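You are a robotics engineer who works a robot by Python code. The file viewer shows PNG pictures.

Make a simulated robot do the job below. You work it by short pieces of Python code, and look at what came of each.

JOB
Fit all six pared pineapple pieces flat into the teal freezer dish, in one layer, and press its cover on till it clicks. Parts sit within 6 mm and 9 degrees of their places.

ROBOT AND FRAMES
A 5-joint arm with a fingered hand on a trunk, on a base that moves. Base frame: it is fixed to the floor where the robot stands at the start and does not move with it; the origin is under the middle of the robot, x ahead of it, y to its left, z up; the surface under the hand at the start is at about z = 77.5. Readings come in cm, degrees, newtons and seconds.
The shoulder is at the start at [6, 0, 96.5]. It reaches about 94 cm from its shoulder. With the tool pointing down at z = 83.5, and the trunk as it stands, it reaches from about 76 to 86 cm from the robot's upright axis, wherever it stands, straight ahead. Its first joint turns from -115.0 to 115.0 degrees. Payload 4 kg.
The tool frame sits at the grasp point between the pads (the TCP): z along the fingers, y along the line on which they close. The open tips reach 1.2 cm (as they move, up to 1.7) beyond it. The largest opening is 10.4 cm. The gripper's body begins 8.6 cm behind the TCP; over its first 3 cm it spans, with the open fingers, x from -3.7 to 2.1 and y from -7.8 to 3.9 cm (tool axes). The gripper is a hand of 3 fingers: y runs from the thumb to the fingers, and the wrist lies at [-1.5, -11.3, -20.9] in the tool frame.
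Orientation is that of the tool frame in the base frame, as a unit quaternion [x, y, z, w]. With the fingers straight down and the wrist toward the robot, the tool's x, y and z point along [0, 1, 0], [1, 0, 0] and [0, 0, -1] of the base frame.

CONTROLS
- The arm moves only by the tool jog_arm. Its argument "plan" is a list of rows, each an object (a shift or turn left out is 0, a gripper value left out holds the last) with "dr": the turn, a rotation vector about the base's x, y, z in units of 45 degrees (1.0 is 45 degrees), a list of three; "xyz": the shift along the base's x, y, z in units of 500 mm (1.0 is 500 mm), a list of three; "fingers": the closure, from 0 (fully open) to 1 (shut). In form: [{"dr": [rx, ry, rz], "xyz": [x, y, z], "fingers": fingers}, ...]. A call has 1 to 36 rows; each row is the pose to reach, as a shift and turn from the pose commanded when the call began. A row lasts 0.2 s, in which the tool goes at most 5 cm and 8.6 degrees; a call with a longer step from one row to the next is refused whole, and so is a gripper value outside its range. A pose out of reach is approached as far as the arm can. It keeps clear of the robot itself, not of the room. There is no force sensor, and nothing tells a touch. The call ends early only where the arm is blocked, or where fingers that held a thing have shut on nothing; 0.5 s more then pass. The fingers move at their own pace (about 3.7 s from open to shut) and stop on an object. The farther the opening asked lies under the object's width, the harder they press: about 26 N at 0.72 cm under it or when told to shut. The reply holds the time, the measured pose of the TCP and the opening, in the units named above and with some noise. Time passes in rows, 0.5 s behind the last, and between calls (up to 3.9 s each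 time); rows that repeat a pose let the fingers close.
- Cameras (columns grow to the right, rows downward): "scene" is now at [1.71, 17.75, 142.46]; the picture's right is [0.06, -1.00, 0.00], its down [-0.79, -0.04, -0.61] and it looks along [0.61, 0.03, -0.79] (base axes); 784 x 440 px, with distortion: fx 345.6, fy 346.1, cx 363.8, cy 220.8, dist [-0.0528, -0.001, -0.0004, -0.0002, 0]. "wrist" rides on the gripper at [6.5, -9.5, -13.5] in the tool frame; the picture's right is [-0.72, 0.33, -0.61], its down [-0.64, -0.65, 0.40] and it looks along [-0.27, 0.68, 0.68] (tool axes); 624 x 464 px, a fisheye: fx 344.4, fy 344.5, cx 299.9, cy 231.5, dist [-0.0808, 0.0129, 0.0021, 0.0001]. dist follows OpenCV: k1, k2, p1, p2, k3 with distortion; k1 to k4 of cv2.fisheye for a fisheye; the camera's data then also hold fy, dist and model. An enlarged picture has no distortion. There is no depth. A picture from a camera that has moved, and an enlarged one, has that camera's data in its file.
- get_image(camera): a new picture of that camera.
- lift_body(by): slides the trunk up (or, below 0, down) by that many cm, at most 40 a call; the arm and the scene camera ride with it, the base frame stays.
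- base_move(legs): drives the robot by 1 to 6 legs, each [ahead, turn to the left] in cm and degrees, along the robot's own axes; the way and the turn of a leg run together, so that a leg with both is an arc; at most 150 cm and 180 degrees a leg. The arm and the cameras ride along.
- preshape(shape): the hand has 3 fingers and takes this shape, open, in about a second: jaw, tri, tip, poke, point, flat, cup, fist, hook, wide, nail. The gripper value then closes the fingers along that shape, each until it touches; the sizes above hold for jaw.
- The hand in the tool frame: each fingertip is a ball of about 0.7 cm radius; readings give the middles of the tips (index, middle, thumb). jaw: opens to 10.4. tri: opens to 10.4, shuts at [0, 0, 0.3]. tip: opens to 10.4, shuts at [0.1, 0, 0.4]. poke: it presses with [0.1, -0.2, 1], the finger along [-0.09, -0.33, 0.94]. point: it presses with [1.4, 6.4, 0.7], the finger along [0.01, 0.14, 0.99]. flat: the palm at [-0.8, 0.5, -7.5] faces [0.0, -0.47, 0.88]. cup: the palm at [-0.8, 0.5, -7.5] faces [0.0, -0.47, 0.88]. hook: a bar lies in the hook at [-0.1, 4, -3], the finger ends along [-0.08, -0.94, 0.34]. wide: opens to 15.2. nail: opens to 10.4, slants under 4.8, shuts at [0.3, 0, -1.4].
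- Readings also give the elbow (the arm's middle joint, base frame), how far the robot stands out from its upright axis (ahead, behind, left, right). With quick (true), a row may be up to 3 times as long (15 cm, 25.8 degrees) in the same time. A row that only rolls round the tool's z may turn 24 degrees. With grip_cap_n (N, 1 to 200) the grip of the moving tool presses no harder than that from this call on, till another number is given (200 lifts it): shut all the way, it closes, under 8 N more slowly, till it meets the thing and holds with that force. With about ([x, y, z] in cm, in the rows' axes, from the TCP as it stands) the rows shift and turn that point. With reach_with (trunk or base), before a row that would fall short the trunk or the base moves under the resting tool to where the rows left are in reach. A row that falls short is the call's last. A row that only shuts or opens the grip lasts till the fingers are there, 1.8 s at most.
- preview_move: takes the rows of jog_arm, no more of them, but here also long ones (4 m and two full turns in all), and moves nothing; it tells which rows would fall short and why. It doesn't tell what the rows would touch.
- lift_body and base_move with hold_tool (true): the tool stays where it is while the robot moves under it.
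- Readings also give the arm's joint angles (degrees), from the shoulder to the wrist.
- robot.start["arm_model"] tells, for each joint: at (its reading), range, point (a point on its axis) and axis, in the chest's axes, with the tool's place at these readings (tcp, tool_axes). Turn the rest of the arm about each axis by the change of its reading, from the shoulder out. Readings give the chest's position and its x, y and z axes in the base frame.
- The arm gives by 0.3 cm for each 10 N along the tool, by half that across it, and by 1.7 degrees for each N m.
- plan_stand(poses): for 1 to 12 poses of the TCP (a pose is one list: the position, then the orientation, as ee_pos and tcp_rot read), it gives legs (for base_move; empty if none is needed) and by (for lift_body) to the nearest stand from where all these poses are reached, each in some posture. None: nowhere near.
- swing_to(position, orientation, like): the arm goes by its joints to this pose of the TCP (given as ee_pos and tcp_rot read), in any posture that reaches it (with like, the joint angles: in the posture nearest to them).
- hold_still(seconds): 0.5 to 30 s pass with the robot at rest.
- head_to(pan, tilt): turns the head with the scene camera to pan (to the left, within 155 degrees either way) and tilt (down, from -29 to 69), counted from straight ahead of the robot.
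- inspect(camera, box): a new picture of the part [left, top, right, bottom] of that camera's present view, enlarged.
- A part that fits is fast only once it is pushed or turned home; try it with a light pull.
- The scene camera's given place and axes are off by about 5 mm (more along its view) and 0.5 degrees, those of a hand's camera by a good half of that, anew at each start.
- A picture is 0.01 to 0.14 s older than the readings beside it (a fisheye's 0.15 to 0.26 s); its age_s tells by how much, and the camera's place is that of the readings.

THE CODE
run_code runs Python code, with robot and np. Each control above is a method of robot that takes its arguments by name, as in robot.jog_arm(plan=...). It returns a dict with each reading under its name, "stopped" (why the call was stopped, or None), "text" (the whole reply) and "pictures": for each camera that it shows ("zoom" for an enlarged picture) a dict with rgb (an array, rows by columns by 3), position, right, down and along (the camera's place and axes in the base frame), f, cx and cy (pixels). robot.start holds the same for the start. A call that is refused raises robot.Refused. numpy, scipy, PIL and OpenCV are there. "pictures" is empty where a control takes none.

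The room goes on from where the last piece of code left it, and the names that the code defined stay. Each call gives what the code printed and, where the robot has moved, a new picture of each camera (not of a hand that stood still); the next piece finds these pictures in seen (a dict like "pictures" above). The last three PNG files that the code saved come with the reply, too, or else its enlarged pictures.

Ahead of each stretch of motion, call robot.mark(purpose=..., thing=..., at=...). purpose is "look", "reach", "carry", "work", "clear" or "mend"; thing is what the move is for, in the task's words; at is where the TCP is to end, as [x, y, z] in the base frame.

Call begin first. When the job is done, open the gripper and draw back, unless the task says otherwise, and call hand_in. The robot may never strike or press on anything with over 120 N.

Request:
begin()

```text
The code runs in /workdir/runs/start0.
clock: 0.0
ee_pos: [56.55, 36.32, 101.95]
tcp_rot: [0.467, 0.884, 0.0, 0.0]
width: 10.37
shape: jaw
fingertips: [[0.57, 5.78, 0.29], [-1.12, 5.89, 0.45], [0.07, -5.87, 0.21]]
joint angles: [-34.3, 20.8, 0.0, 81.6, 0.0, 40.5, -0.1]
elbow: [18.74, 8.81, 126.88]
trunk travel left (down, up): [-47.8, 51.2]
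robot x, y, heading: [-0.15, -0.09, -0.0]
stands out: [64.0, 28.6, 41.2, 32.6]
chest position: [-0.02, 0.02, 96.51]
chest axes: [[1.0, 0.0, 0.0], [0.0, 1.0, -0.0002], [0.0, 0.0002, 1.0]]
head pan, tilt: [3.2, 52.1]
at 0 s; pictures: scene, wrist
```

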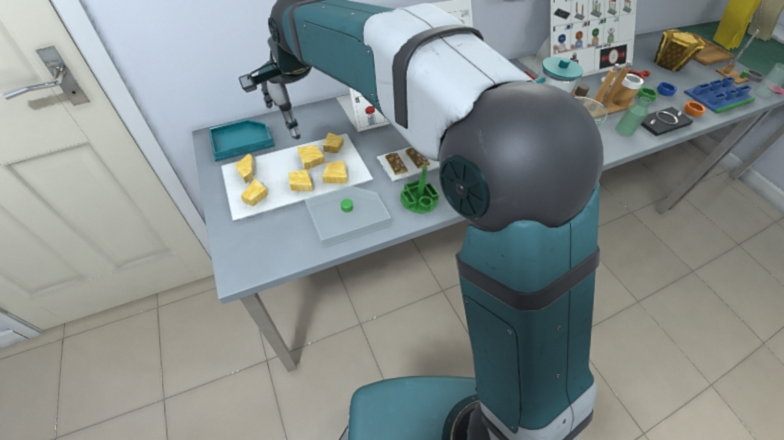

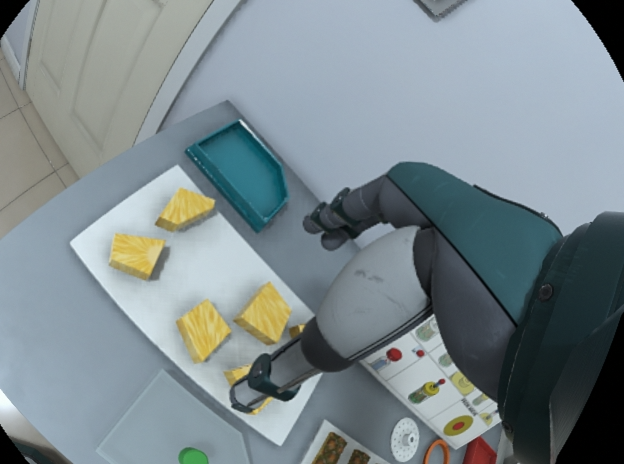

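```python
print(robot.start.keys())
print(robot.start['arm_model'])
for k,v in robot.start['pictures'].items():
    print(k,{a:b for a,b in v.items() if a!='rgb'})
from PIL import Image
r=robot.inspect(camera='scene',box=[190,100,410,260])
z=r['pictures']['zoom']; print({a:b for a,b in z.items() if a!='rgb'}, z['rgb'].shape)
Z0=z
r=robot.inspect(camera='scene',box=[195,105,295,175]); Z1=r['pictures']['zoom']
r=robot.inspect(camera='wrist',box=[170,105,310,245]); Z2=r['pictures']['zoom']
print(r['text'])
```

```text
dict_keys(['stopped', 'text', 'clock', 'ee_pos', 'tcp_rot', 'width', 'shape', 'fingertips', 'joint angles', 'elbow', 'trunk travel left (down, up)', 'robot x, y, heading', 'stands out', 'chest position', 'chest axes', 'head pan, tilt', 'pictures', 'arm_model'])
{'at': [-34.29, 20.8, 0.0, 81.65, 0.0, 40.55, -0.07], 'range': [[-112.0, 112.0], [-18.0, 155.0], [0.0, 0.0], [2.0, 147.0], [0.0, 0.0], [-115.0, 115.0], [-172.0, 172.0]], 'point': [[6.0, -0.01, -9.99], [6.0, -0.02, 0.01], [8.98, 2.02, 9.52], [18.84, 8.74, 30.41], [28.66, 15.43, 31.61], [48.12, 28.7, 26.41], [51.6, 31.07, 20.82]], 'axis': [[0.0, 0.0002, -1.0], [-0.5634, 0.8262, 0.0001], [0.0, 0.0, 0.0], [-0.5634, 0.8262, 0.0001], [0.0, 0.0, 0.0], [-0.5634, 0.8262, 0.0001], [0.4973, 0.3392, -0.7986]], 'slides': [False, False, False, False, False, False, False], 'tcp': [56.64, 36.34, 5.49], 'tool_axes': [[-0.5642, 0.8257, -0.0006], [0.8257, 0.5642, 0.0001], [0.0004, -0.0004, -1.0]]}
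scene {'position': array([  1.71,  17.75, 142.46]), 'right': array([ 5.610e-02, -9.984e-01,  2.000e-04]), 'down': array([-0.7875, -0.0443, -0.6148]), 'along': array([ 0.6138,  0.0343, -0.7887]), 'f': 345.6, 'cx': 363.8, 'cy': 220.8, 'fy': 346.1, 'dist': array([-0.0528, -0.001 , -0.0004, -0.0002,  0.    ]), 'model': 'radial', 'age_s': 0.116}
wrist {'position': array([ 45.08,  36.41, 115.3 ]), 'right': array([ 0.675 , -0.4102,  0.6133]), 'down': array([-0.1777, -0.8972, -0.4043]), 'along': array([ 0.7161,  0.1639, -0.6785]), 'f': 344.4, 'cx': 299.9, 'cy': 231.5, 'fy': 344.5, 'dist': array([-0.0808,  0.0129,  0.0021,  0.0001]), 'model': 'fisheye', 'age_s': 0.236}
{'position': array([  1.71,  17.75, 142.46]), 'right': array([ 5.610e-02, -9.984e-01,  2.000e-04]), 'down': array([-0.7875, -0.0443, -0.6148]), 'along': array([ 0.6138,  0.0343, -0.7887]), 'f': 941.0, 'cx': 570.1, 'cy': 335.1, 'age_s': 0.116} (443, 784, 3)
3.94 times; it has an f, cx and cy of its own
at 0 s; pictures: 002_zoom.png, 003_zoom.png, 004_zoom.png
```

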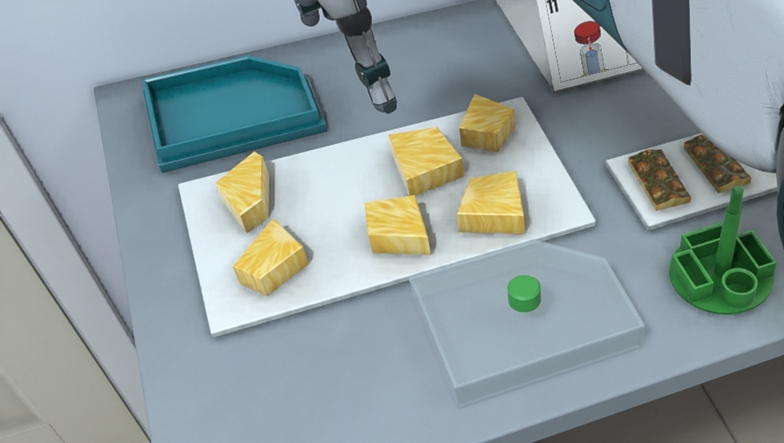

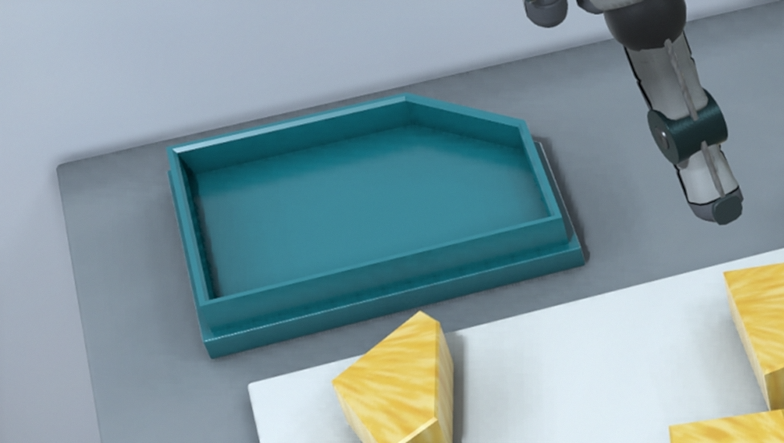

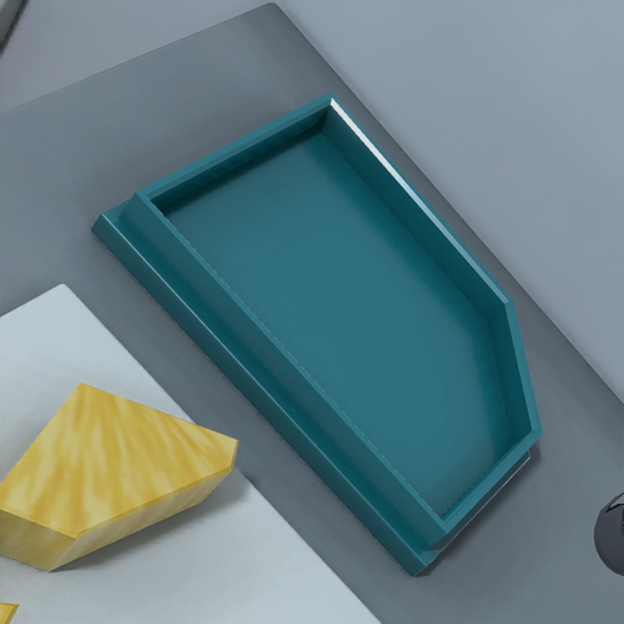

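```python
import pickle
ZS={}
def zoom(name,cam,box):
    r=robot.inspect(camera=cam,box=box); z=r['pictures']['zoom']; ZS[name]=z
    print(name,r['text'].split('\n')[0],{a:b for a,b in z.items() if a!='rgb'},z['rgb'].shape)
    return z
ZS['s_all']=Z0;ZS['s_dish']=Z1;ZS['w_dish']=Z2
print({a:b for a,b in Z1.items() if a!='rgb'});print({a:b for a,b in Z2.items() if a!='rgb'})
zoom('s_AB','scene',[200,148,310,210])
zoom('s_CD','scene',[262,130,372,195])
zoom('s_lid','scene',[295,180,405,250])
```

```text
{'position': array([  1.71,  17.75, 142.46]), 'right': array([ 5.610e-02, -9.984e-01,  2.000e-04]), 'down': array([-0.7875, -0.0443, -0.6148]), 'along': array([ 0.6138,  0.0343, -0.7887]), 'f': 2128.0, 'cx': 1133.9, 'cy': 725.4, 'age_s': 0.116}
{'position': array([ 45.08,  36.41, 115.3 ]), 'right': array([ 0.675 , -0.4102,  0.6133]), 'down': array([-0.1777, -0.8972, -0.4043]), 'along': array([ 0.7161,  0.1639, -0.6785]), 'f': 1358.6, 'cx': 581.3, 'cy': 566.5, 'age_s': 0.236}
s_AB 6.98 times; it has an f, cx and cy of its own {'position': array([  1.71,  17.75, 142.46]), 'right': array([ 5.610e-02, -9.984e-01,  2.000e-04]), 'down': array([-0.7875, -0.0443, -0.6148]), 'along': array([ 0.6138,  0.0343, -0.7887]), 'f': 2413.4, 'cx': 1160.4, 'cy': 516.8, 'age_s': 0.116} (443, 784, 3)
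s_CD 6.75 times; it has an f, cx and cy of its own {'position': array([  1.71,  17.75, 142.46]), 'right': array([ 5.610e-02, -9.984e-01,  2.000e-04]), 'down': array([-0.7875, -0.0443, -0.6148]), 'along': array([ 0.6138,  0.0343, -0.7887]), 'f': 2334.5, 'cx': 711.0, 'cy': 617.5, 'age_s': 0.116} (443, 784, 3)
s_lid 6.33 times; it has an f, cx and cy of its own {'position': array([  1.71,  17.75, 142.46]), 'right': array([ 5.610e-02, -9.984e-01,  2.000e-04]), 'down': array([-0.7875, -0.0443, -0.6148]), 'along': array([ 0.6138,  0.0343, -0.7887]), 'f': 2186.3, 'cx': 479.5, 'cy': 258.4, 'age_s': 0.116} (443, 784, 3)
at 0 s; pictures: 005_zoom.png, 006_zoom.png, 007_zoom.png
```

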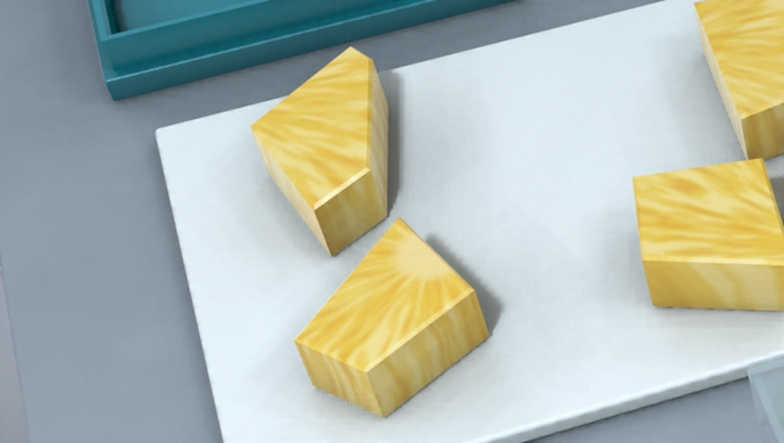

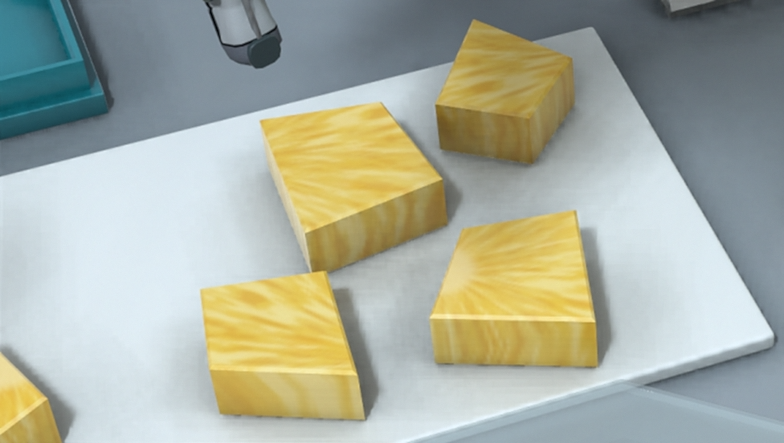

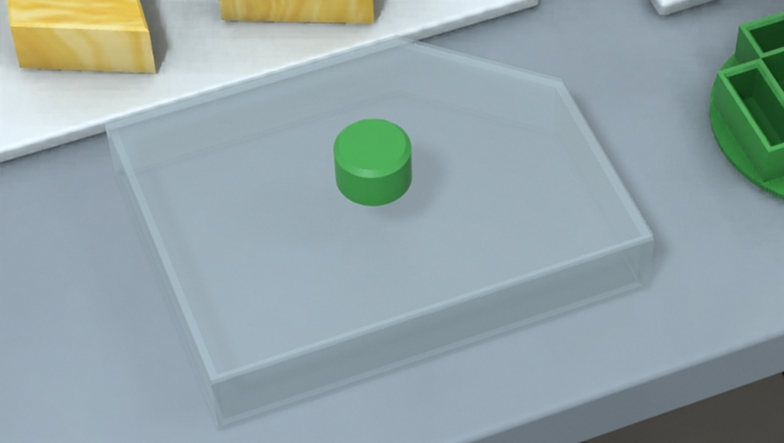

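```python
zoom('w_AB','wrist',[100,175,225,300])
zoom('w_CD','wrist',[170,265,300,395])
zoom('w_lid','wrist',[85,335,265,464])
```

```text
w_AB 3.84 times; it has an f, cx and cy of its own {'position': array([ 45.08,  36.41, 115.3 ]), 'right': array([ 0.675 , -0.4102,  0.6133]), 'down': array([-0.1777, -0.8972, -0.4043]), 'along': array([ 0.7161,  0.1639, -0.6785]), 'f': 1323.9, 'cx': 917.8, 'cy': 283.4, 'age_s': 0.236} (624, 624, 3)
w_CD 3.88 times; it has an f, cx and cy of its own {'position': array([ 45.08,  36.41, 115.3 ]), 'right': array([ 0.675 , -0.4102,  0.6133]), 'down': array([-0.1777, -0.8972, -0.4043]), 'along': array([ 0.7161,  0.1639, -0.6785]), 'f': 1336.5, 'cx': 611.3, 'cy': -130.4, 'age_s': 0.236} (624, 624, 3)
w_lid 1.99 times; it has an f, cx and cy of its own {'position': array([ 45.08,  36.41, 115.3 ]), 'right': array([ 0.675 , -0.4102,  0.6133]), 'down': array([-0.1777, -0.8972, -0.4043]), 'along': array([ 0.7161,  0.1639, -0.6785]), 'f': 685.3, 'cx': 696.4, 'cy': -172.2, 'age_s': 0.236} (624, 624, 3)
at 0 s; pictures: 008_zoom.png, 009_zoom.png, 010_zoom.png
```

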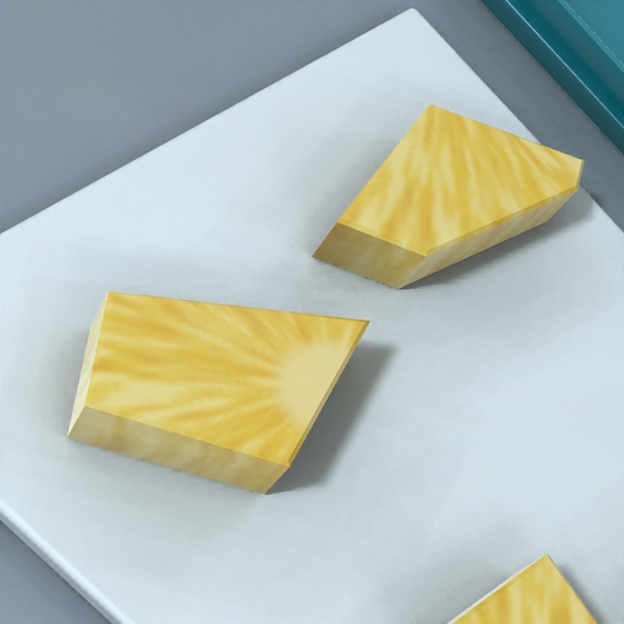

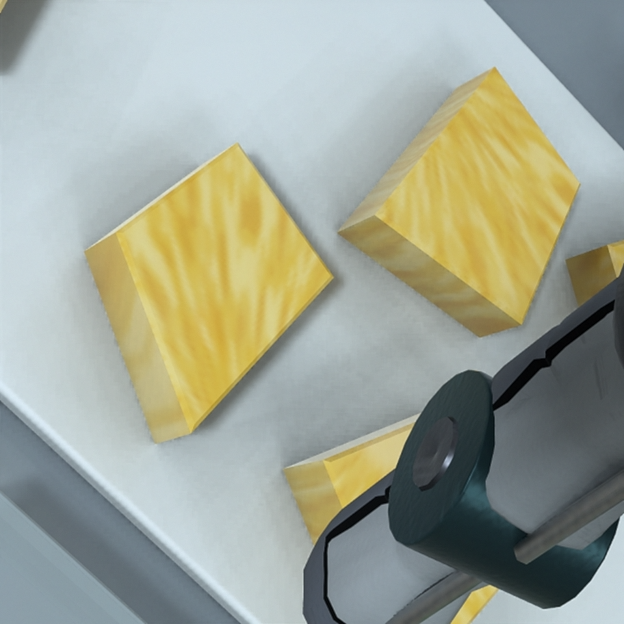

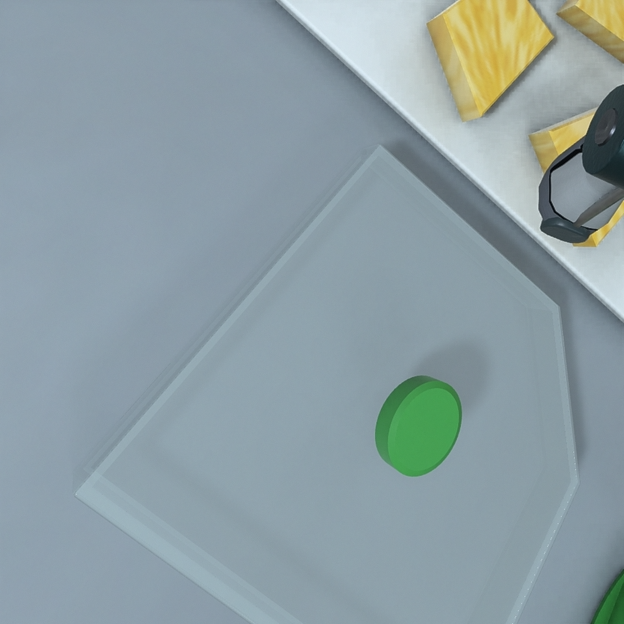

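```python
import cv2
np.set_printoptions(precision=2,suppress=True,linewidth=150)
def ray(z,p):
    if 'dist' in z:
        K=np.array([[z['f'],0,z['cx']],[0,z['fy'],z['cy']],[0,0,1]])
        pt=np.array([[p]],float)
        if z['model']=='fisheye': u=cv2.fisheye.undistortPoints(pt,K,np.array(z['dist']))[0,0]
        else: u=cv2.undistortPoints(pt,K,np.array(z['dist']))[0,0]
    else: u=[(p[0]-z['cx'])/z['f'],(p[1]-z['cy'])/z['f']]
    d=z['along']+u[0]*z['right']+u[1]*z['down']
    return np.array(z['position']),d/np.linalg.norm(d)
def onz(z,p,h):
    o,d=ray(z,p); return o+d*(h-o[2])/d[2]
def tri(*obs):
    A=np.zeros((3,3));b=np.zeros(3);R=[]
    for z,p in obs:
        o,d=ray(z,p);M=np.eye(3)-np.outer(d,d);A+=M;b+=M@o;R.append((o,M))
    X=np.linalg.solve(A,b)
    return X,max(np.linalg.norm(M@(X-o)) for o,M in R)
pairs={
'A1':('s_AB',(251,126),'w_AB',(430,104)),
'A2':('s_AB',(351,46),'w_AB',(583,160)),
'A3':('s_AB',(372,59),'w_AB',(580,188)),
'A4':('s_AB',(370,170),'w_AB',(427,256)),
'A5':('s_AB',(314,209),'w_AB',(338,222)),
'A5b':('s_AB',(333,256),'w_AB',(313,257)),
'A4b':('s_AB',(387,216),'w_AB',(400,289)),
'B1':('s_AB',(295,341),'w_AB',(108,292)),
'B2':('s_AB',(400,217),'w_AB',(370,321)),
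'B3':('s_AB',(474,290),'w_AB',(289,466)),
'B4':('s_AB',(367,373),'w_AB',(86,405)),
'B4b':('s_AB',(384,417),'w_AB',(68,435)),
'B3b':('s_AB',(490,335),'w_AB',(266,493)),
'C1':('s_CD',(201,290),'w_CD',(238,143)),
'C2':('s_CD',(326,271),'w_CD',(334,278)),
'C3':('s_CD',(357,375),'w_CD',(192,433)),
'C4':('s_CD',(210,370),'w_CD',(117,232)),
'C4b':('s_CD',(220,414),'w_CD',(85,250)),
'C3b':('s_CD',(364,420),'w_CD',(157,443)),
'D1':('s_CD',(261,121),'w_CD',(496,67)),
'D2':('s_CD',(381,102),'w_CD',(579,184)),
'D3':('s_CD',(443,180),'w_CD',(522,325)),
'D4':('s_CD',(306,232),'w_CD',(377,215)),
'D3b':('s_CD',(447,224),'w_CD',(481,337)),
'F1':('s_CD',(431,318),'w_CD',(324,461)),
'F1b':('s_CD',(436,364),'w_CD',(283,468)),
'dish1':('s_dish',(168,148),'w_dish',(332,93)),
'dish2':('s_dish',(407,94),'w_dish',(513,301)),
'dish3':('s_dish',(526,120),'w_dish',(542,434)),
'dish4':('s_dish',(563,218),'w_dish',(447,535)),
'dish5':('s_dish',(199,305),'w_dish',(137,192)),
'base5':('s_dish',(204,342),'w_dish',(103,213)),
'base5b':('s_dish',(211,359),'w_dish',(92,231)),
'base4b':('s_dish',(584,263),'w_dish',(417,577)),
'floor1':('s_dish',(188,176),'w_dish',(322,130)),
'table':('s_dish',(57,165),'w_dish',(275,2)),
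'board':('s_AB',(156,130),'w_AB',(413,8)),
'lid1':('s_lid',(106,126),'w_lid',(380,144)),
'lid2':('s_lid',(399,36),'w_lid',(559,307)),
'lid3':('s_lid',(562,79),'w_lid',(578,483)),
'lid5':('s_lid',(213,381),'w_lid',(75,494)),
'knob':('s_lid',(373,146),'w_lid',(425,430)),
}
for k,(a,p,b,q) in pairs.items():
    X,e=tri((ZS[a],p),(ZS[b],q)); print(k,X,round(e,2))
```

```text
A1 [63.78 53.39 82.99] 0.35
A2 [67.14 50.49 84.02] 0.26
A3 [66.88 49.74 83.68] 0.26
A4 [61.98 48.74 82.91] 0.26
A5 [60.07 50.22 82.76] 0.29
A5b [60.17 50.26 80.34] 0.27
A4b [62.07 48.77 80.55] 0.25
B1 [54.54 49.56 82.08] 0.27
B2 [59.94 47.26 82.72] 0.21
B3 [56.92 44.08 82.43] 0.15
B4 [53.38 46.89 81.98] 0.21
B4b [53.39 46.93 79.7 ] 0.19
B3b [57.04 44.1  80.03] 0.14
C1 [62.22 39.72 82.76] 0.0
C2 [63.48 35.44 82.65] 0.1
C3 [58.78 33.63 82.19] 0.07
C4 [58.65 38.77 82.35] 0.02
C4b [58.7  38.82 80.  ] 0.02
C3b [58.85 33.64 79.79] 0.04
D1 [70.56 38.99 83.54] 0.14
D2 [72.19 34.71 83.16] 0.28
D3 [68.65 31.87 82.51] 0.23
D4 [65.27 36.46 82.86] 0.12
D3b [68.65 31.89 80.3 ] 0.2
F1 [61.69 31.42 82.18] 0.17
F1b [61.76 31.47 79.74] 0.15
dish1 [79.39 65.73 81.72] 0.63
dish2 [76.17 52.35 87.95] 0.31
dish3 [75.51 47.6  87.32] 0.03
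dish4 [72.49 45.88 84.68] 0.02
dish5 [68.98 60.81 81.89] 0.54
base5 [68.56 61.09 80.22] 0.49
base5b [68.49 61.03 79.31] 0.52
base4b [73.07 45.63 81.82] 0.08
floor1 [79.96 65.61 79.75] 0.68
table [82.43 73.55 77.98] 0.7
board [66.17 58.42 80.21] 0.45
lid1 [54.59 34.61 81.49] 0.02
lid2 [59.55 24.27 81.45] 0.28
lid3 [57.85 17.97 81.18] 0.32
lid5 [43.67 29.26 81.03] 0.07
knob [52.59 24.58 83.11] 0.21
at 0 s; pictures: none, as the robot has not moved
```

```python
PX={'A':('s_AB',[(251,126),(351,46),(372,59),(370,170),(314,209)]),
'B':('s_AB',[(295,341),(400,217),(474,290),(367,373)]),
'C':('s_CD',[(201,290),(326,271),(357,375),(210,370)]),
'D':('s_CD',[(261,121),(381,102),(443,180),(306,232)]),
'E':('s_CD',[(474,19),(573,58),(529,119),(436,104)]),
'F':('s_CD',[(431,318),(463,229),(576,210),(595,321)])}
def describe(P):
    P=np.array(P)[:,:2];n=len(P)
    e=np.roll(P,-1,0)-P; L=np.linalg.norm(e,axis=1); a=np.degrees(np.arctan2(e[:,1],e[:,0]))
    ang=[180-abs((a[i]-a[i-1]+180)%360-180) for i in range(n)]
    area=abs(0.5*np.sum(P[:,0]*np.roll(P[:,1],-1)-P[:,1]*np.roll(P[:,0],-1)))
    print('  len',L,'ang',np.array(ang),'dir',a,'area %.1f'%area,'mean',P.mean(0))
    return area
tot=0
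for k,(n,ps) in PX.items():
    P=np.array([onz(ZS[n],p,80.8) for p in ps]);print(k);tot+=describe(P)
    if k in 'ABCD':
        P=np.array([onz(ZS[pairs[k+str(i+1)][2]],pairs[k+str(i+1)][3],80.8) for i in range(len(ps))]);describe(P)
print(tot)
for j in (0,2):
    P=np.array([onz(ZS[pairs['dish%d'%i][j]],pairs['dish%d'%i][j+1],80.3) for i in range(1,6)]);print(P);describe(P)
P=np.array([onz(ZS['s_lid'],p,80.) for p in [(106,126),(399,36),(562,79),(654,237),(213,381)]]);print(P);describe(P)
def proj(z,X):
    X=np.atleast_2d(X)-z['position']; c=np.stack([X@z['right'],X@z['down'],X@z['along']],-1)
    u=c[...,:2]/c[...,2:]
    if 'dist' in z:
        k=z['dist']
        if z['model']=='fisheye':
            rr=np.linalg.norm(c[...,:2],axis=-1,keepdims=True); th=np.arctan2(rr,c[...,2:])
            u=c[...,:2]/np.maximum(rr,1e-9)*th*(1+k[0]*th**2+k[1]*th**4+k[2]*th**6+k[3]*th**8)
        else:
            r2=(u**2).sum(-1);x,y=u[...,0],u[...,1];s=1+k[0]*r2+k[1]*r2**2
            u=np.stack([x*s+2*k[2]*x*y+k[3]*(r2+2*x*x),y*s+k[2]*(r2+2*y*y)+2*k[3]*x*y],-1)
        return u*[z['f'],z['fy']]+[z['cx'],z['cy']]
    return u*z['f']+[z['cx'],z['cy']]
def ortho(z,h,x0,x1,y0,y1,s):
    xs=x1-np.arange(int((x1-x0)*s))/s; ys=y1-np.arange(int((y1-y0)*s))/s
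    X,Y=np.meshgrid(xs,ys,indexing='ij'); uv=proj(z,np.stack([X,Y,np.full_like(X,h)],-1)).astype(np.float32)
    return cv2.remap(z['rgb'],uv[...,0],uv[...,1],cv2.INTER_CUBIC)
S0=robot.start['pictures']['scene'];W0=robot.start['pictures']['wrist']
Image.fromarray(ortho(ZS['s_all'],80.8,40,90,10,75,15)).save('o1.png')
Image.fromarray(ortho(S0,0,-60,200,-160,220,2.5)).save('o2.png')
for p in [(220,301),(192,131),(470,222),(600,168),(784,103)]: print(p,onz(S0,p,77.5))
for p in [(292,368),(213,275),(40,330),(0,347),(662,211),(784,215),(700,150)]: print(p,onz(S0,p,0))
```

```text
A
  len [5.24 1.2  6.13 2.57 5.43] ang [110.76  84.34 138.54 130.51  75.84] dir [ -28.98 -124.64 -166.1   144.41   40.26] area 23.3 mean [66.6 52.2]
  len [5.07 1.1  5.95 2.57 5.28] ang [110.07  90.86 132.41 131.85  74.81] dir [ -29.6  -118.75 -166.34  145.52   40.33] area 22.0 mean [65.51 51.29]
B
  len [6.46 4.86 4.86 3.13] ang [ 95.56  64.75 100.02  99.67] dir [ -19.05 -134.3   145.72   65.39] area 21.7 mean [57.55 47.9 ]
  len [6.28 4.71 4.71 2.99] ang [ 94.74  64.97  99.16 101.13] dir [ -19.48 -134.51  144.65   65.78] area 20.3 mean [56.77 47.2 ]
C
  len [4.71 5.69 5.39 4.25] ang [ 90.54  94.61  70.15 104.7 ] dir [ -74.21 -159.6    90.55   15.25] area 24.4 mean [62.49 37.41]
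  len [4.6  5.48 5.3  4.09] ang [ 90.14  95.24  69.8  104.82] dir [ -74.94 -159.7    90.1    14.92] area 23.1 mean [61.58 36.96]
D
  len [4.86 5.48 5.86 6.95] ang [ 82.86 107.28  89.21  80.64] dir [ -72.86 -145.57  123.64   24.28] area 32.8 mean [71.91 36.07]
  len [4.71 5.17 5.73 6.75] ang [ 81.25 109.79  88.68  80.28] dir [ -74.64 -144.85  123.83   24.11] area 30.5 mean [70.65 35.62]
E
  len [4.94 4.15 3.91 5.57] ang [71.4  97.9  99.47 91.22] dir [-117.77  160.13   79.6    -9.18] area 21.1 mean [77.34 30.5 ]
F
  len [4.9  4.44 6.12 6.11] ang [ 81.17 114.28  84.66  79.89] dir [  -7.07  -72.79 -168.14   91.75] area 28.3 mean [66.03 28.74]
151.61296993504754
[[81.86 67.67 80.3 ]
 [86.62 57.58 80.3 ]
 [84.93 51.38 80.3 ]
 [77.84 48.02 80.3 ]
 [71.08 62.62 80.3 ]]
  len [11.16  6.42  7.84 16.09 11.91] ang [ 90.14 139.46 130.67  89.49  90.24] dir [ -64.75 -105.29 -154.62  114.86   25.1 ] area 181.9 mean [80.47 57.45]
[[80.3  66.12 80.3 ]
 [84.89 56.39 80.3 ]
 [83.12 50.44 80.3 ]
 [76.42 47.21 80.3 ]
 [69.9  61.28 80.3 ]]
  len [10.76  6.21  7.44 15.5  11.47] ang [ 90.28 138.23 132.22  89.18  90.09] dir [ -64.74 -106.51 -154.29  114.89   24.98] area 168.2 mean [78.93 56.29]
[[55.89 35.   80.  ]
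 [61.22 24.25 80.  ]
 [59.29 17.77 80.  ]
 [51.67 14.16 80.  ]
 [44.41 29.4  80.  ]]
  len [12.    6.76  8.43 16.87 12.77] ang [ 90.34 137.06 131.93  90.12  90.55] dir [ -63.65 -106.59 -154.66  115.46   26.01] area 207.2 mean [54.5  24.12]
(220, 301) [29.93 48.69 77.5 ]
(192, 131) [83.93 74.84 77.5 ]
(470, 222) [53.33 -4.78 77.5 ]
(600, 168) [ 74.59 -44.26  77.5 ]
(784, 103) [ 118.   -136.44   77.5 ]
(292, 368) [37.24 48.2   0.  ]
(213, 275) [76.33 92.98  0.  ]
(40, 330) [ 43.7  162.83   0.  ]
(0, 347) [ 34.44 177.46   0.  ]
(662, 211) [ 128.82 -142.32    0.  ]
(784, 215) [ 130.65 -223.13    0.  ]
(700, 150) [ 185.09 -197.66    0.  ]
at 0 s; pictures: o1.png, o2.png
```

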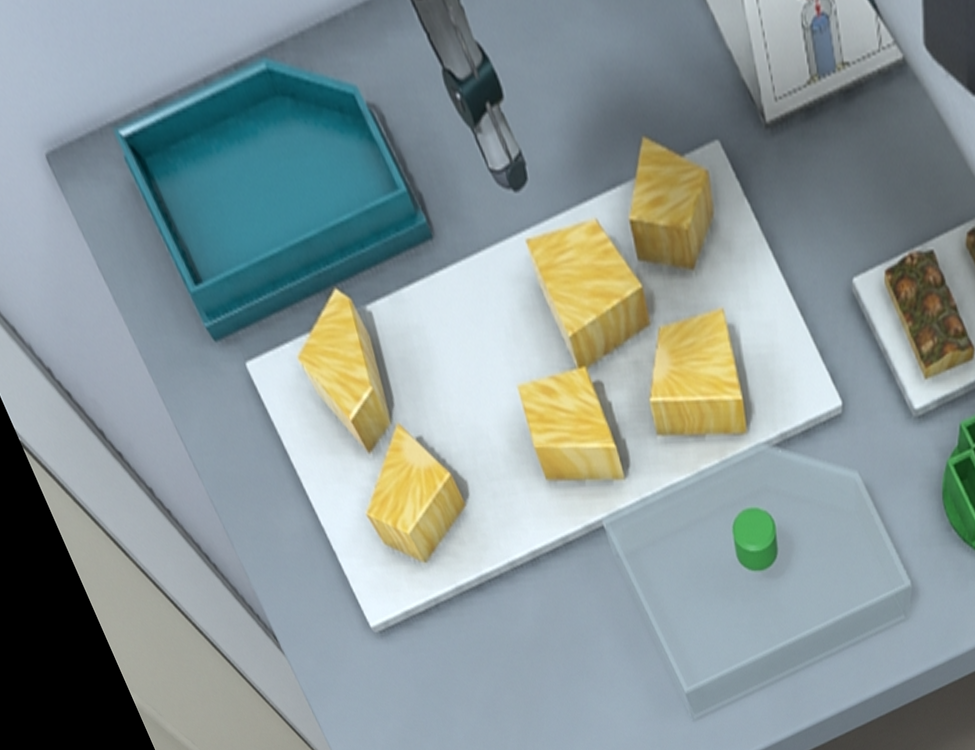

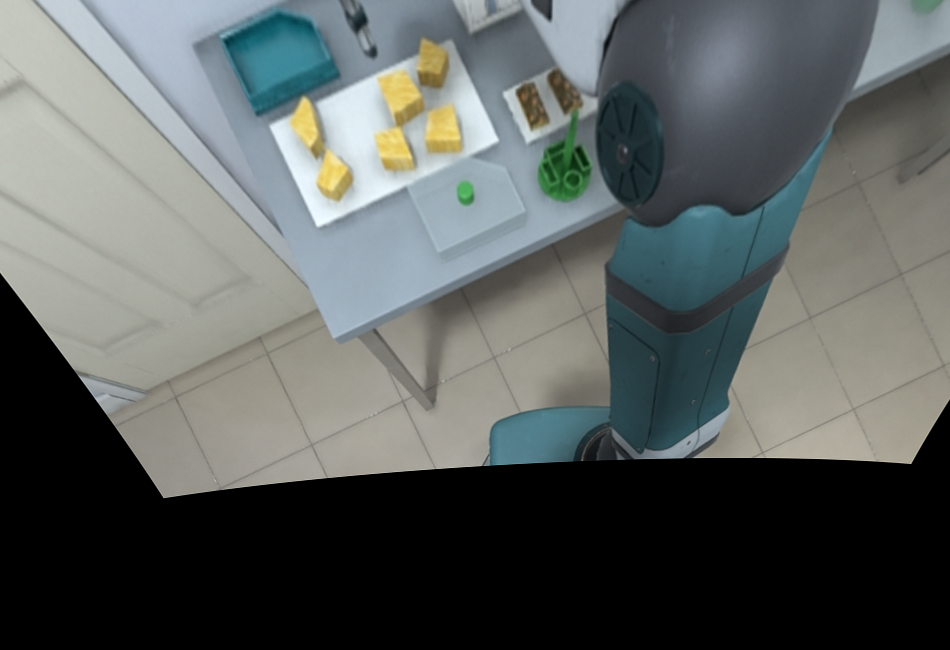

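```python
from scipy.spatial.transform import Rotation as Rot
def zoom(name,cam,box):
    r=robot.inspect(camera=cam,box=[int(b) for b in box]); z=r['pictures']['zoom']; z['cam']=cam; ZS[name]=z
    return z
for n in ZS: ZS[n]['cam']='scene' if n[0]=='s' else 'wrist'
zoom('s_hand','scene',[225,70,345,145])
zoom('s_corner','scene',[195,240,315,310])
zoom('w_C','wrist',[165,290,245,370]);zoom('w_D','wrist',[222,272,302,352])
zoom('w_dishL','wrist',[180,112,268,200]);zoom('w_dishR','wrist',[212,150,300,238])
zoom('w_A','wrist',[148,172,224,248]);zoom('w_B','wrist',[100,218,176,294])
AM=robot.start['arm_model']
def fk(q,ch=(0,0,96.5),hd=0.,allp=False):
    T=np.eye(4);pts=[]
    for i in range(7):
        a=np.array(AM['axis'][i]);p=np.array(AM['point'][i])
        pts.append(T[:3,:3]@p+T[:3,3])
        if np.linalg.norm(a)<.5: continue
        R=Rot.from_rotvec(a/np.linalg.norm(a)*np.radians(q[i]-AM['at'][i])).as_matrix()
        M=np.eye(4);M[:3,:3]=R;M[:3,3]=p-R@p;T=T@M
    Rc=Rot.from_euler('z',hd,degrees=True).as_matrix()
    P=Rc@(T[:3,:3]@np.array(AM['tcp'])+T[:3,3])+ch
    R=Rot.from_matrix(Rc@T[:3,:3]@np.array(AM['tool_axes']).T).as_matrix()
    if allp: return P,R,np.array(pts)@Rc.T+ch
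    return P,R
q0=np.array(AM['at']);P0,R0=fk(q0)
def rows_from(poses,P0,R0):
    return [{'xyz':((P-P0)/50).tolist(),'dr':(Rot.from_matrix(R@R0.T).as_rotvec(degrees=True)/45).tolist()} for P,R in poses]
for qt in ([-110,20.8,0,81.6,0,40.5,0],[-110,70,0,40,0,33,0],[-100,70,0,40,0,107,165],[110,70,0,40,0,33,0]):
    rows=rows_from([fk(q0+(np.array(qt)-q0)*t) for t in np.linspace(0,1,31)[1:]],P0,R0)
    r=robot.preview_move(plan=rows);print(qt,r['text'])
print({k:v for k,v in r.items() if k!='pictures'})
r=robot.get_image(camera='wrist');print({k:v for k,v in r.items() if k!='pictures'})
print([m for m in dir(robot) if not m.startswith('_')])
```

```text
[-110, 20.8, 0, 81.6, 0, 40.5, 0] would fall short: row 28, 29, 30 (row 28: the arm would meet the robot's body; short by 1.8 cm and 2.0 degrees; no clear posture reaches the last pose from here; with reach_with the robot looks for a place from which the rows are in reach)
fingertips at the last pose, as now bent (base frame): [[-19.3, 63.3, 101.7], [-17.7, 64.0, 101.6], [-14.7, 52.5, 101.8]]
[-110, 70, 0, 40, 0, 33, 0] would fall short: row 29, 30 (row 29: the arm would meet the robot's body; short by 1.1 cm and 1.0 degrees; no clear posture reaches the last pose from here; with reach_with the robot looks for a place from which the rows are in reach)
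fingertips at the last pose, as now bent (base frame): [[-25.0, 79.1, 74.7], [-23.4, 79.8, 74.6], [-20.4, 68.3, 74.8]]
[-100, 70, 0, 40, 0, 107, 165] every row is in reach
fingertips at the last pose, as now bent (base frame): [[-0.6, 50.7, 74.4], [-2.1, 50.0, 74.5], [-5.5, 61.4, 74.8]]
[110, 70, 0, 40, 0, 33, 0] every row is in reach
fingertips at the last pose, as now bent (base frame): [[-21.1, -80.5, 74.7], [-22.7, -80.0, 74.6], [-17.6, -69.3, 74.8]]
{'stopped': None, 'text': 'every row is in reach\nfingertips at the last pose, as now bent (base frame): [[-21.1, -80.5, 74.7], [-22.7, -80.0, 74.6], [-17.6, -69.3, 74.8]]', 'every row is in reach': '', 'fingertips at the last pose, as now bent (base frame)': [[-21.1, -80.5, 74.7], [-22.7, -80.0, 74.6], [-17.6, -69.3, 74.8]]}
{'stopped': None, 'text': 'taken', 'taken': ''}
['Refused', 'start']
at 0 s; pictures: scene, wrist, 016_zoom.png, 017_zoom.png, 018_zoom.png
```

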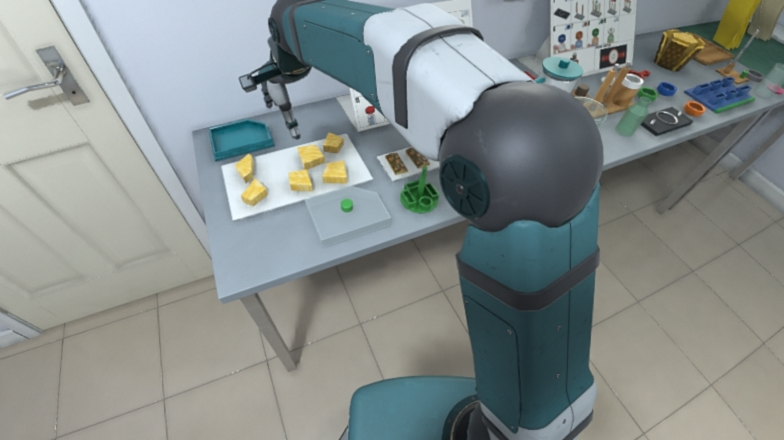

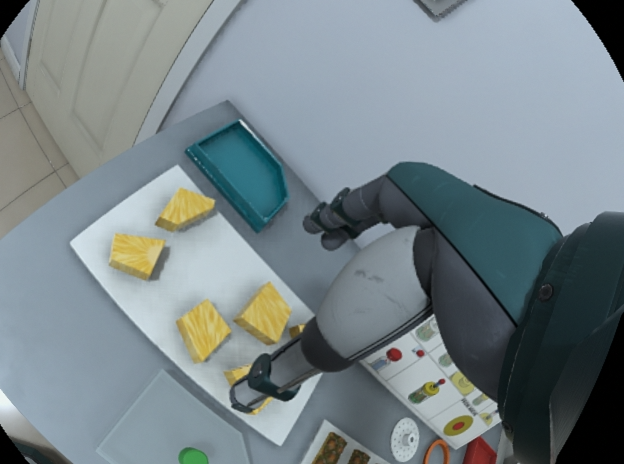

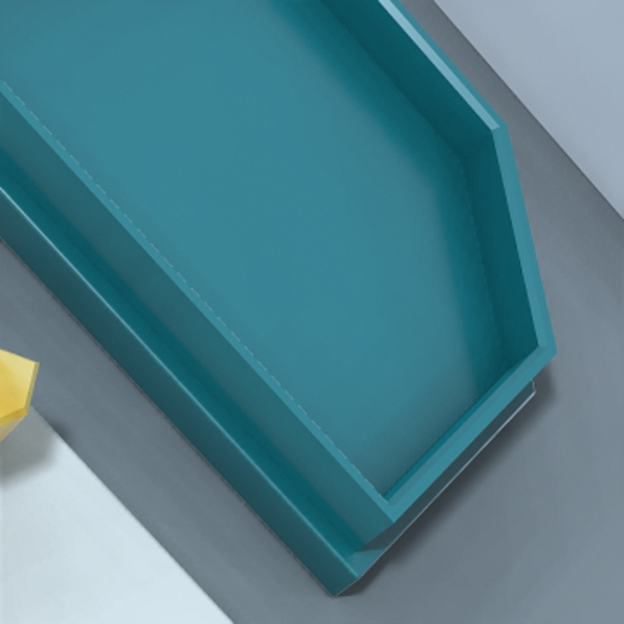

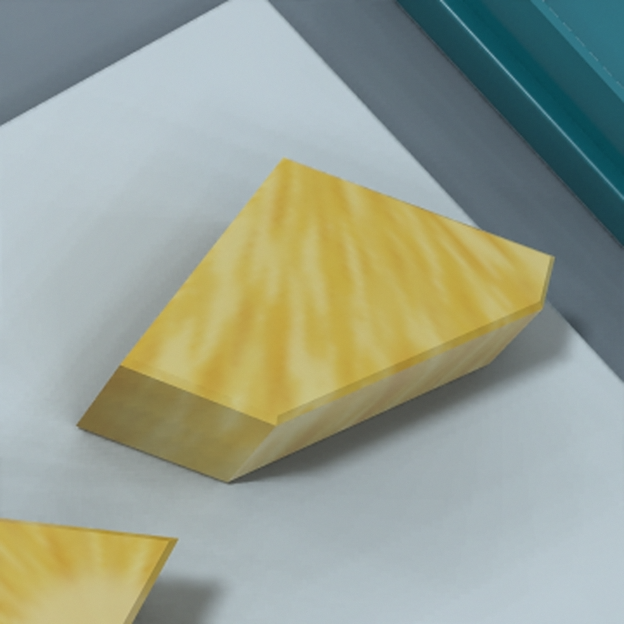

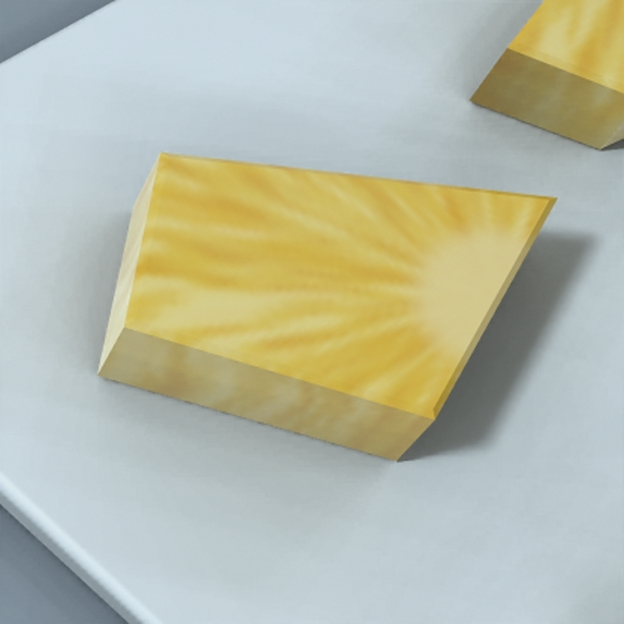

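```python
robot.mark(purpose='look',thing='floor round the table corner',at=[56.6,36.3,102.0])
r=robot.head_to(pan=105,tilt=64);print(r['text'])
S1=robot.get_image(camera='scene')['pictures']['scene'];print({a:b for a,b in S1.items() if a!='rgb'})
```

```text
clock: 2.2
ee_pos: [56.55, 36.32, 101.95]
tcp_rot: [0.467, 0.884, 0.0, 0.0]
width: 10.37
shape: jaw
fingertips: [[0.57, 5.78, 0.29], [-1.12, 5.89, 0.45], [0.07, -5.87, 0.21]]
joint angles: [-34.3, 20.8, 0.0, 81.6, 0.0, 40.5, -0.1]
elbow: [18.74, 8.81, 126.88]
trunk travel left (down, up): [-47.8, 51.2]
robot x, y, heading: [-0.15, -0.09, -0.0]
stands out: [64.0, 28.6, 41.2, 32.6]
chest position: [-0.02, 0.02, 96.51]
chest axes: [[1.0, 0.0, 0.0], [0.0, 1.0, -0.0002], [0.0, 0.0002, 1.0]]
head pan, tilt: [105.1, 64.0]
{'position': array([ -7.65,  23.45, 140.99]), 'right': array([ 0.97,  0.26, -0.  ]), 'down': array([ 0.23, -0.87, -0.44]), 'along': array([-0.11,  0.42, -0.9 ]), 'f': 345.6, 'cx': 363.8, 'cy': 220.8, 'fy': 346.1, 'dist': array([-0.05, -0.  , -0.  , -0.  ,  0.  ]), 'model': 'radial', 'age_s': 0.102}
at 2 s; pictures: scene, wrist
```

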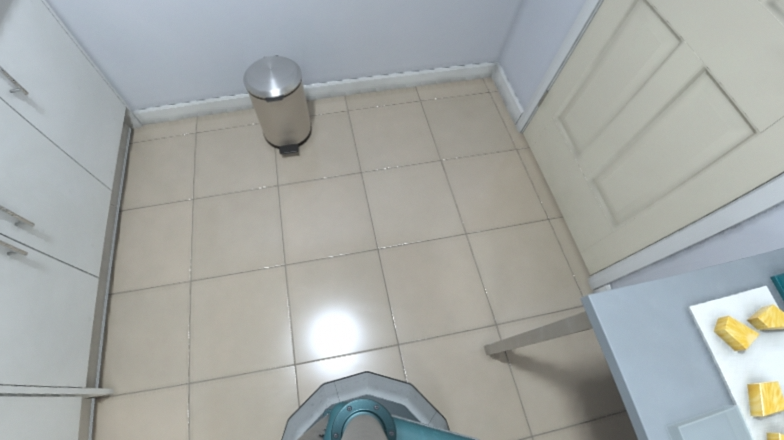

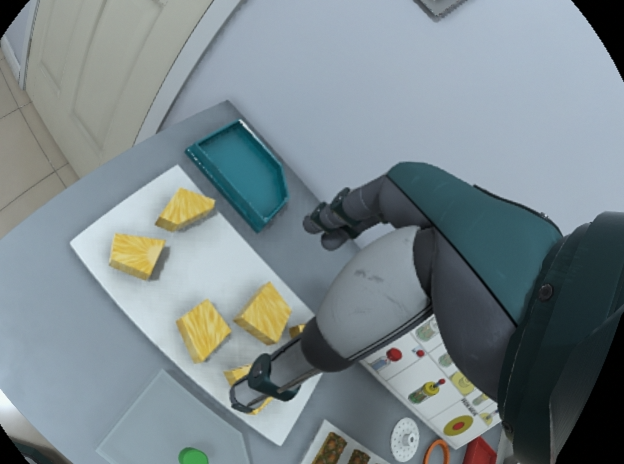

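```python
TH=25.3
Rt=Rot.from_euler('z',TH,degrees=True).as_matrix()
def uv(P): P=np.array(P,float); return P@Rt[:P.shape[-1],:P.shape[-1]]
def xy(P): P=np.array(P,float); return P@Rt[:P.shape[-1],:P.shape[-1]].T
for n,p,h in [('leg',(485,346),0),('leg',(488,355),0),('corner',(586,296),77.5),('edge',(640,439),77.5),('wall',(592,276),0),('wall',(520,133),0),('wallcorner',(493,76),0),('bin',(290,157),0),('cab',(134,128),0),('cab',(95,430),0)]:
    print(n,onz(S1,p,h),uv(onz(S1,p,h)))
for h in (10,20,30):
    print(h,[onz(S1,p,h)[:2] for p in [(289,418),(322,385),(365,371),(410,383),(447,420)]])
for h in (20,30,60,80): print(h,[onz(S0,p,h)[:2] for p in [(352,400),(362,386),(400,378),(470,377),(343,432)]])
zoom('s1_AB','scene',[674,275,784,360]);zoom('s1_C','scene',[664,365,784,440]);zoom('s1_base','scene',[260,300,620,440])
```

```text
leg [34.27 49.78  0.  ] [52.26 30.36  0.  ]
leg [35.83 46.73  0.  ] [52.36 26.93  0.  ]
corner [29.02 49.05 77.5 ] [47.2  31.94 77.5 ]
edge [38.52 26.68 77.5 ] [46.23  7.66 77.5 ]
wall [76.45 89.98  0.  ] [107.57  48.68   0.  ]
wall [ 40.54 161.01   0.  ] [105.46 128.24   0.  ]
wallcorner [ 22.77 200.15   0.  ] [106.12 171.22   0.  ]
bin [-70.54 114.64   0.  ] [-14.79 133.79   0.  ]
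cab [-159.92  111.41    0.  ] [-96.97 169.07   0.  ]
cab [-98.66 -18.24   0.  ] [-96.99  25.67   0.  ]
10 [array([-29.4,   7.7]), array([-21.84,  20.45]), array([-8.65, 28.75]), array([ 7.45, 29.  ]), array([21.91, 20.85])]
20 [array([-27.74,   8.9 ]), array([-20.76,  20.68]), array([-8.58, 28.34]), array([ 6.3 , 28.57]), array([19.66, 21.05])]
30 [array([-26.08,  10.1 ]), array([-19.68,  20.91]), array([-8.5 , 27.94]), array([ 5.14, 28.15]), array([17.4 , 21.25])]
20 [array([23.49, 22.77]), array([27.95, 19.79]), array([31.15,  7.24]), array([ 32.55, -16.35]), array([14.16, 24.85])]
30 [array([21.71, 22.36]), array([25.8 , 19.62]), array([28.74,  8.09]), array([ 30.03, -13.56]), array([13.14, 24.27])]
60 [array([16.37, 21.13]), array([19.38, 19.12]), array([21.53, 10.67]), array([22.48, -5.21]), array([10.09, 22.53])]
80 [array([12.82, 20.31]), array([15.09, 18.79]), array([16.73, 12.39]), array([17.44,  0.36]), array([ 8.06, 21.37])]
at 2 s; pictures: 028_zoom.png, 029_zoom.png, 030_zoom.png
```

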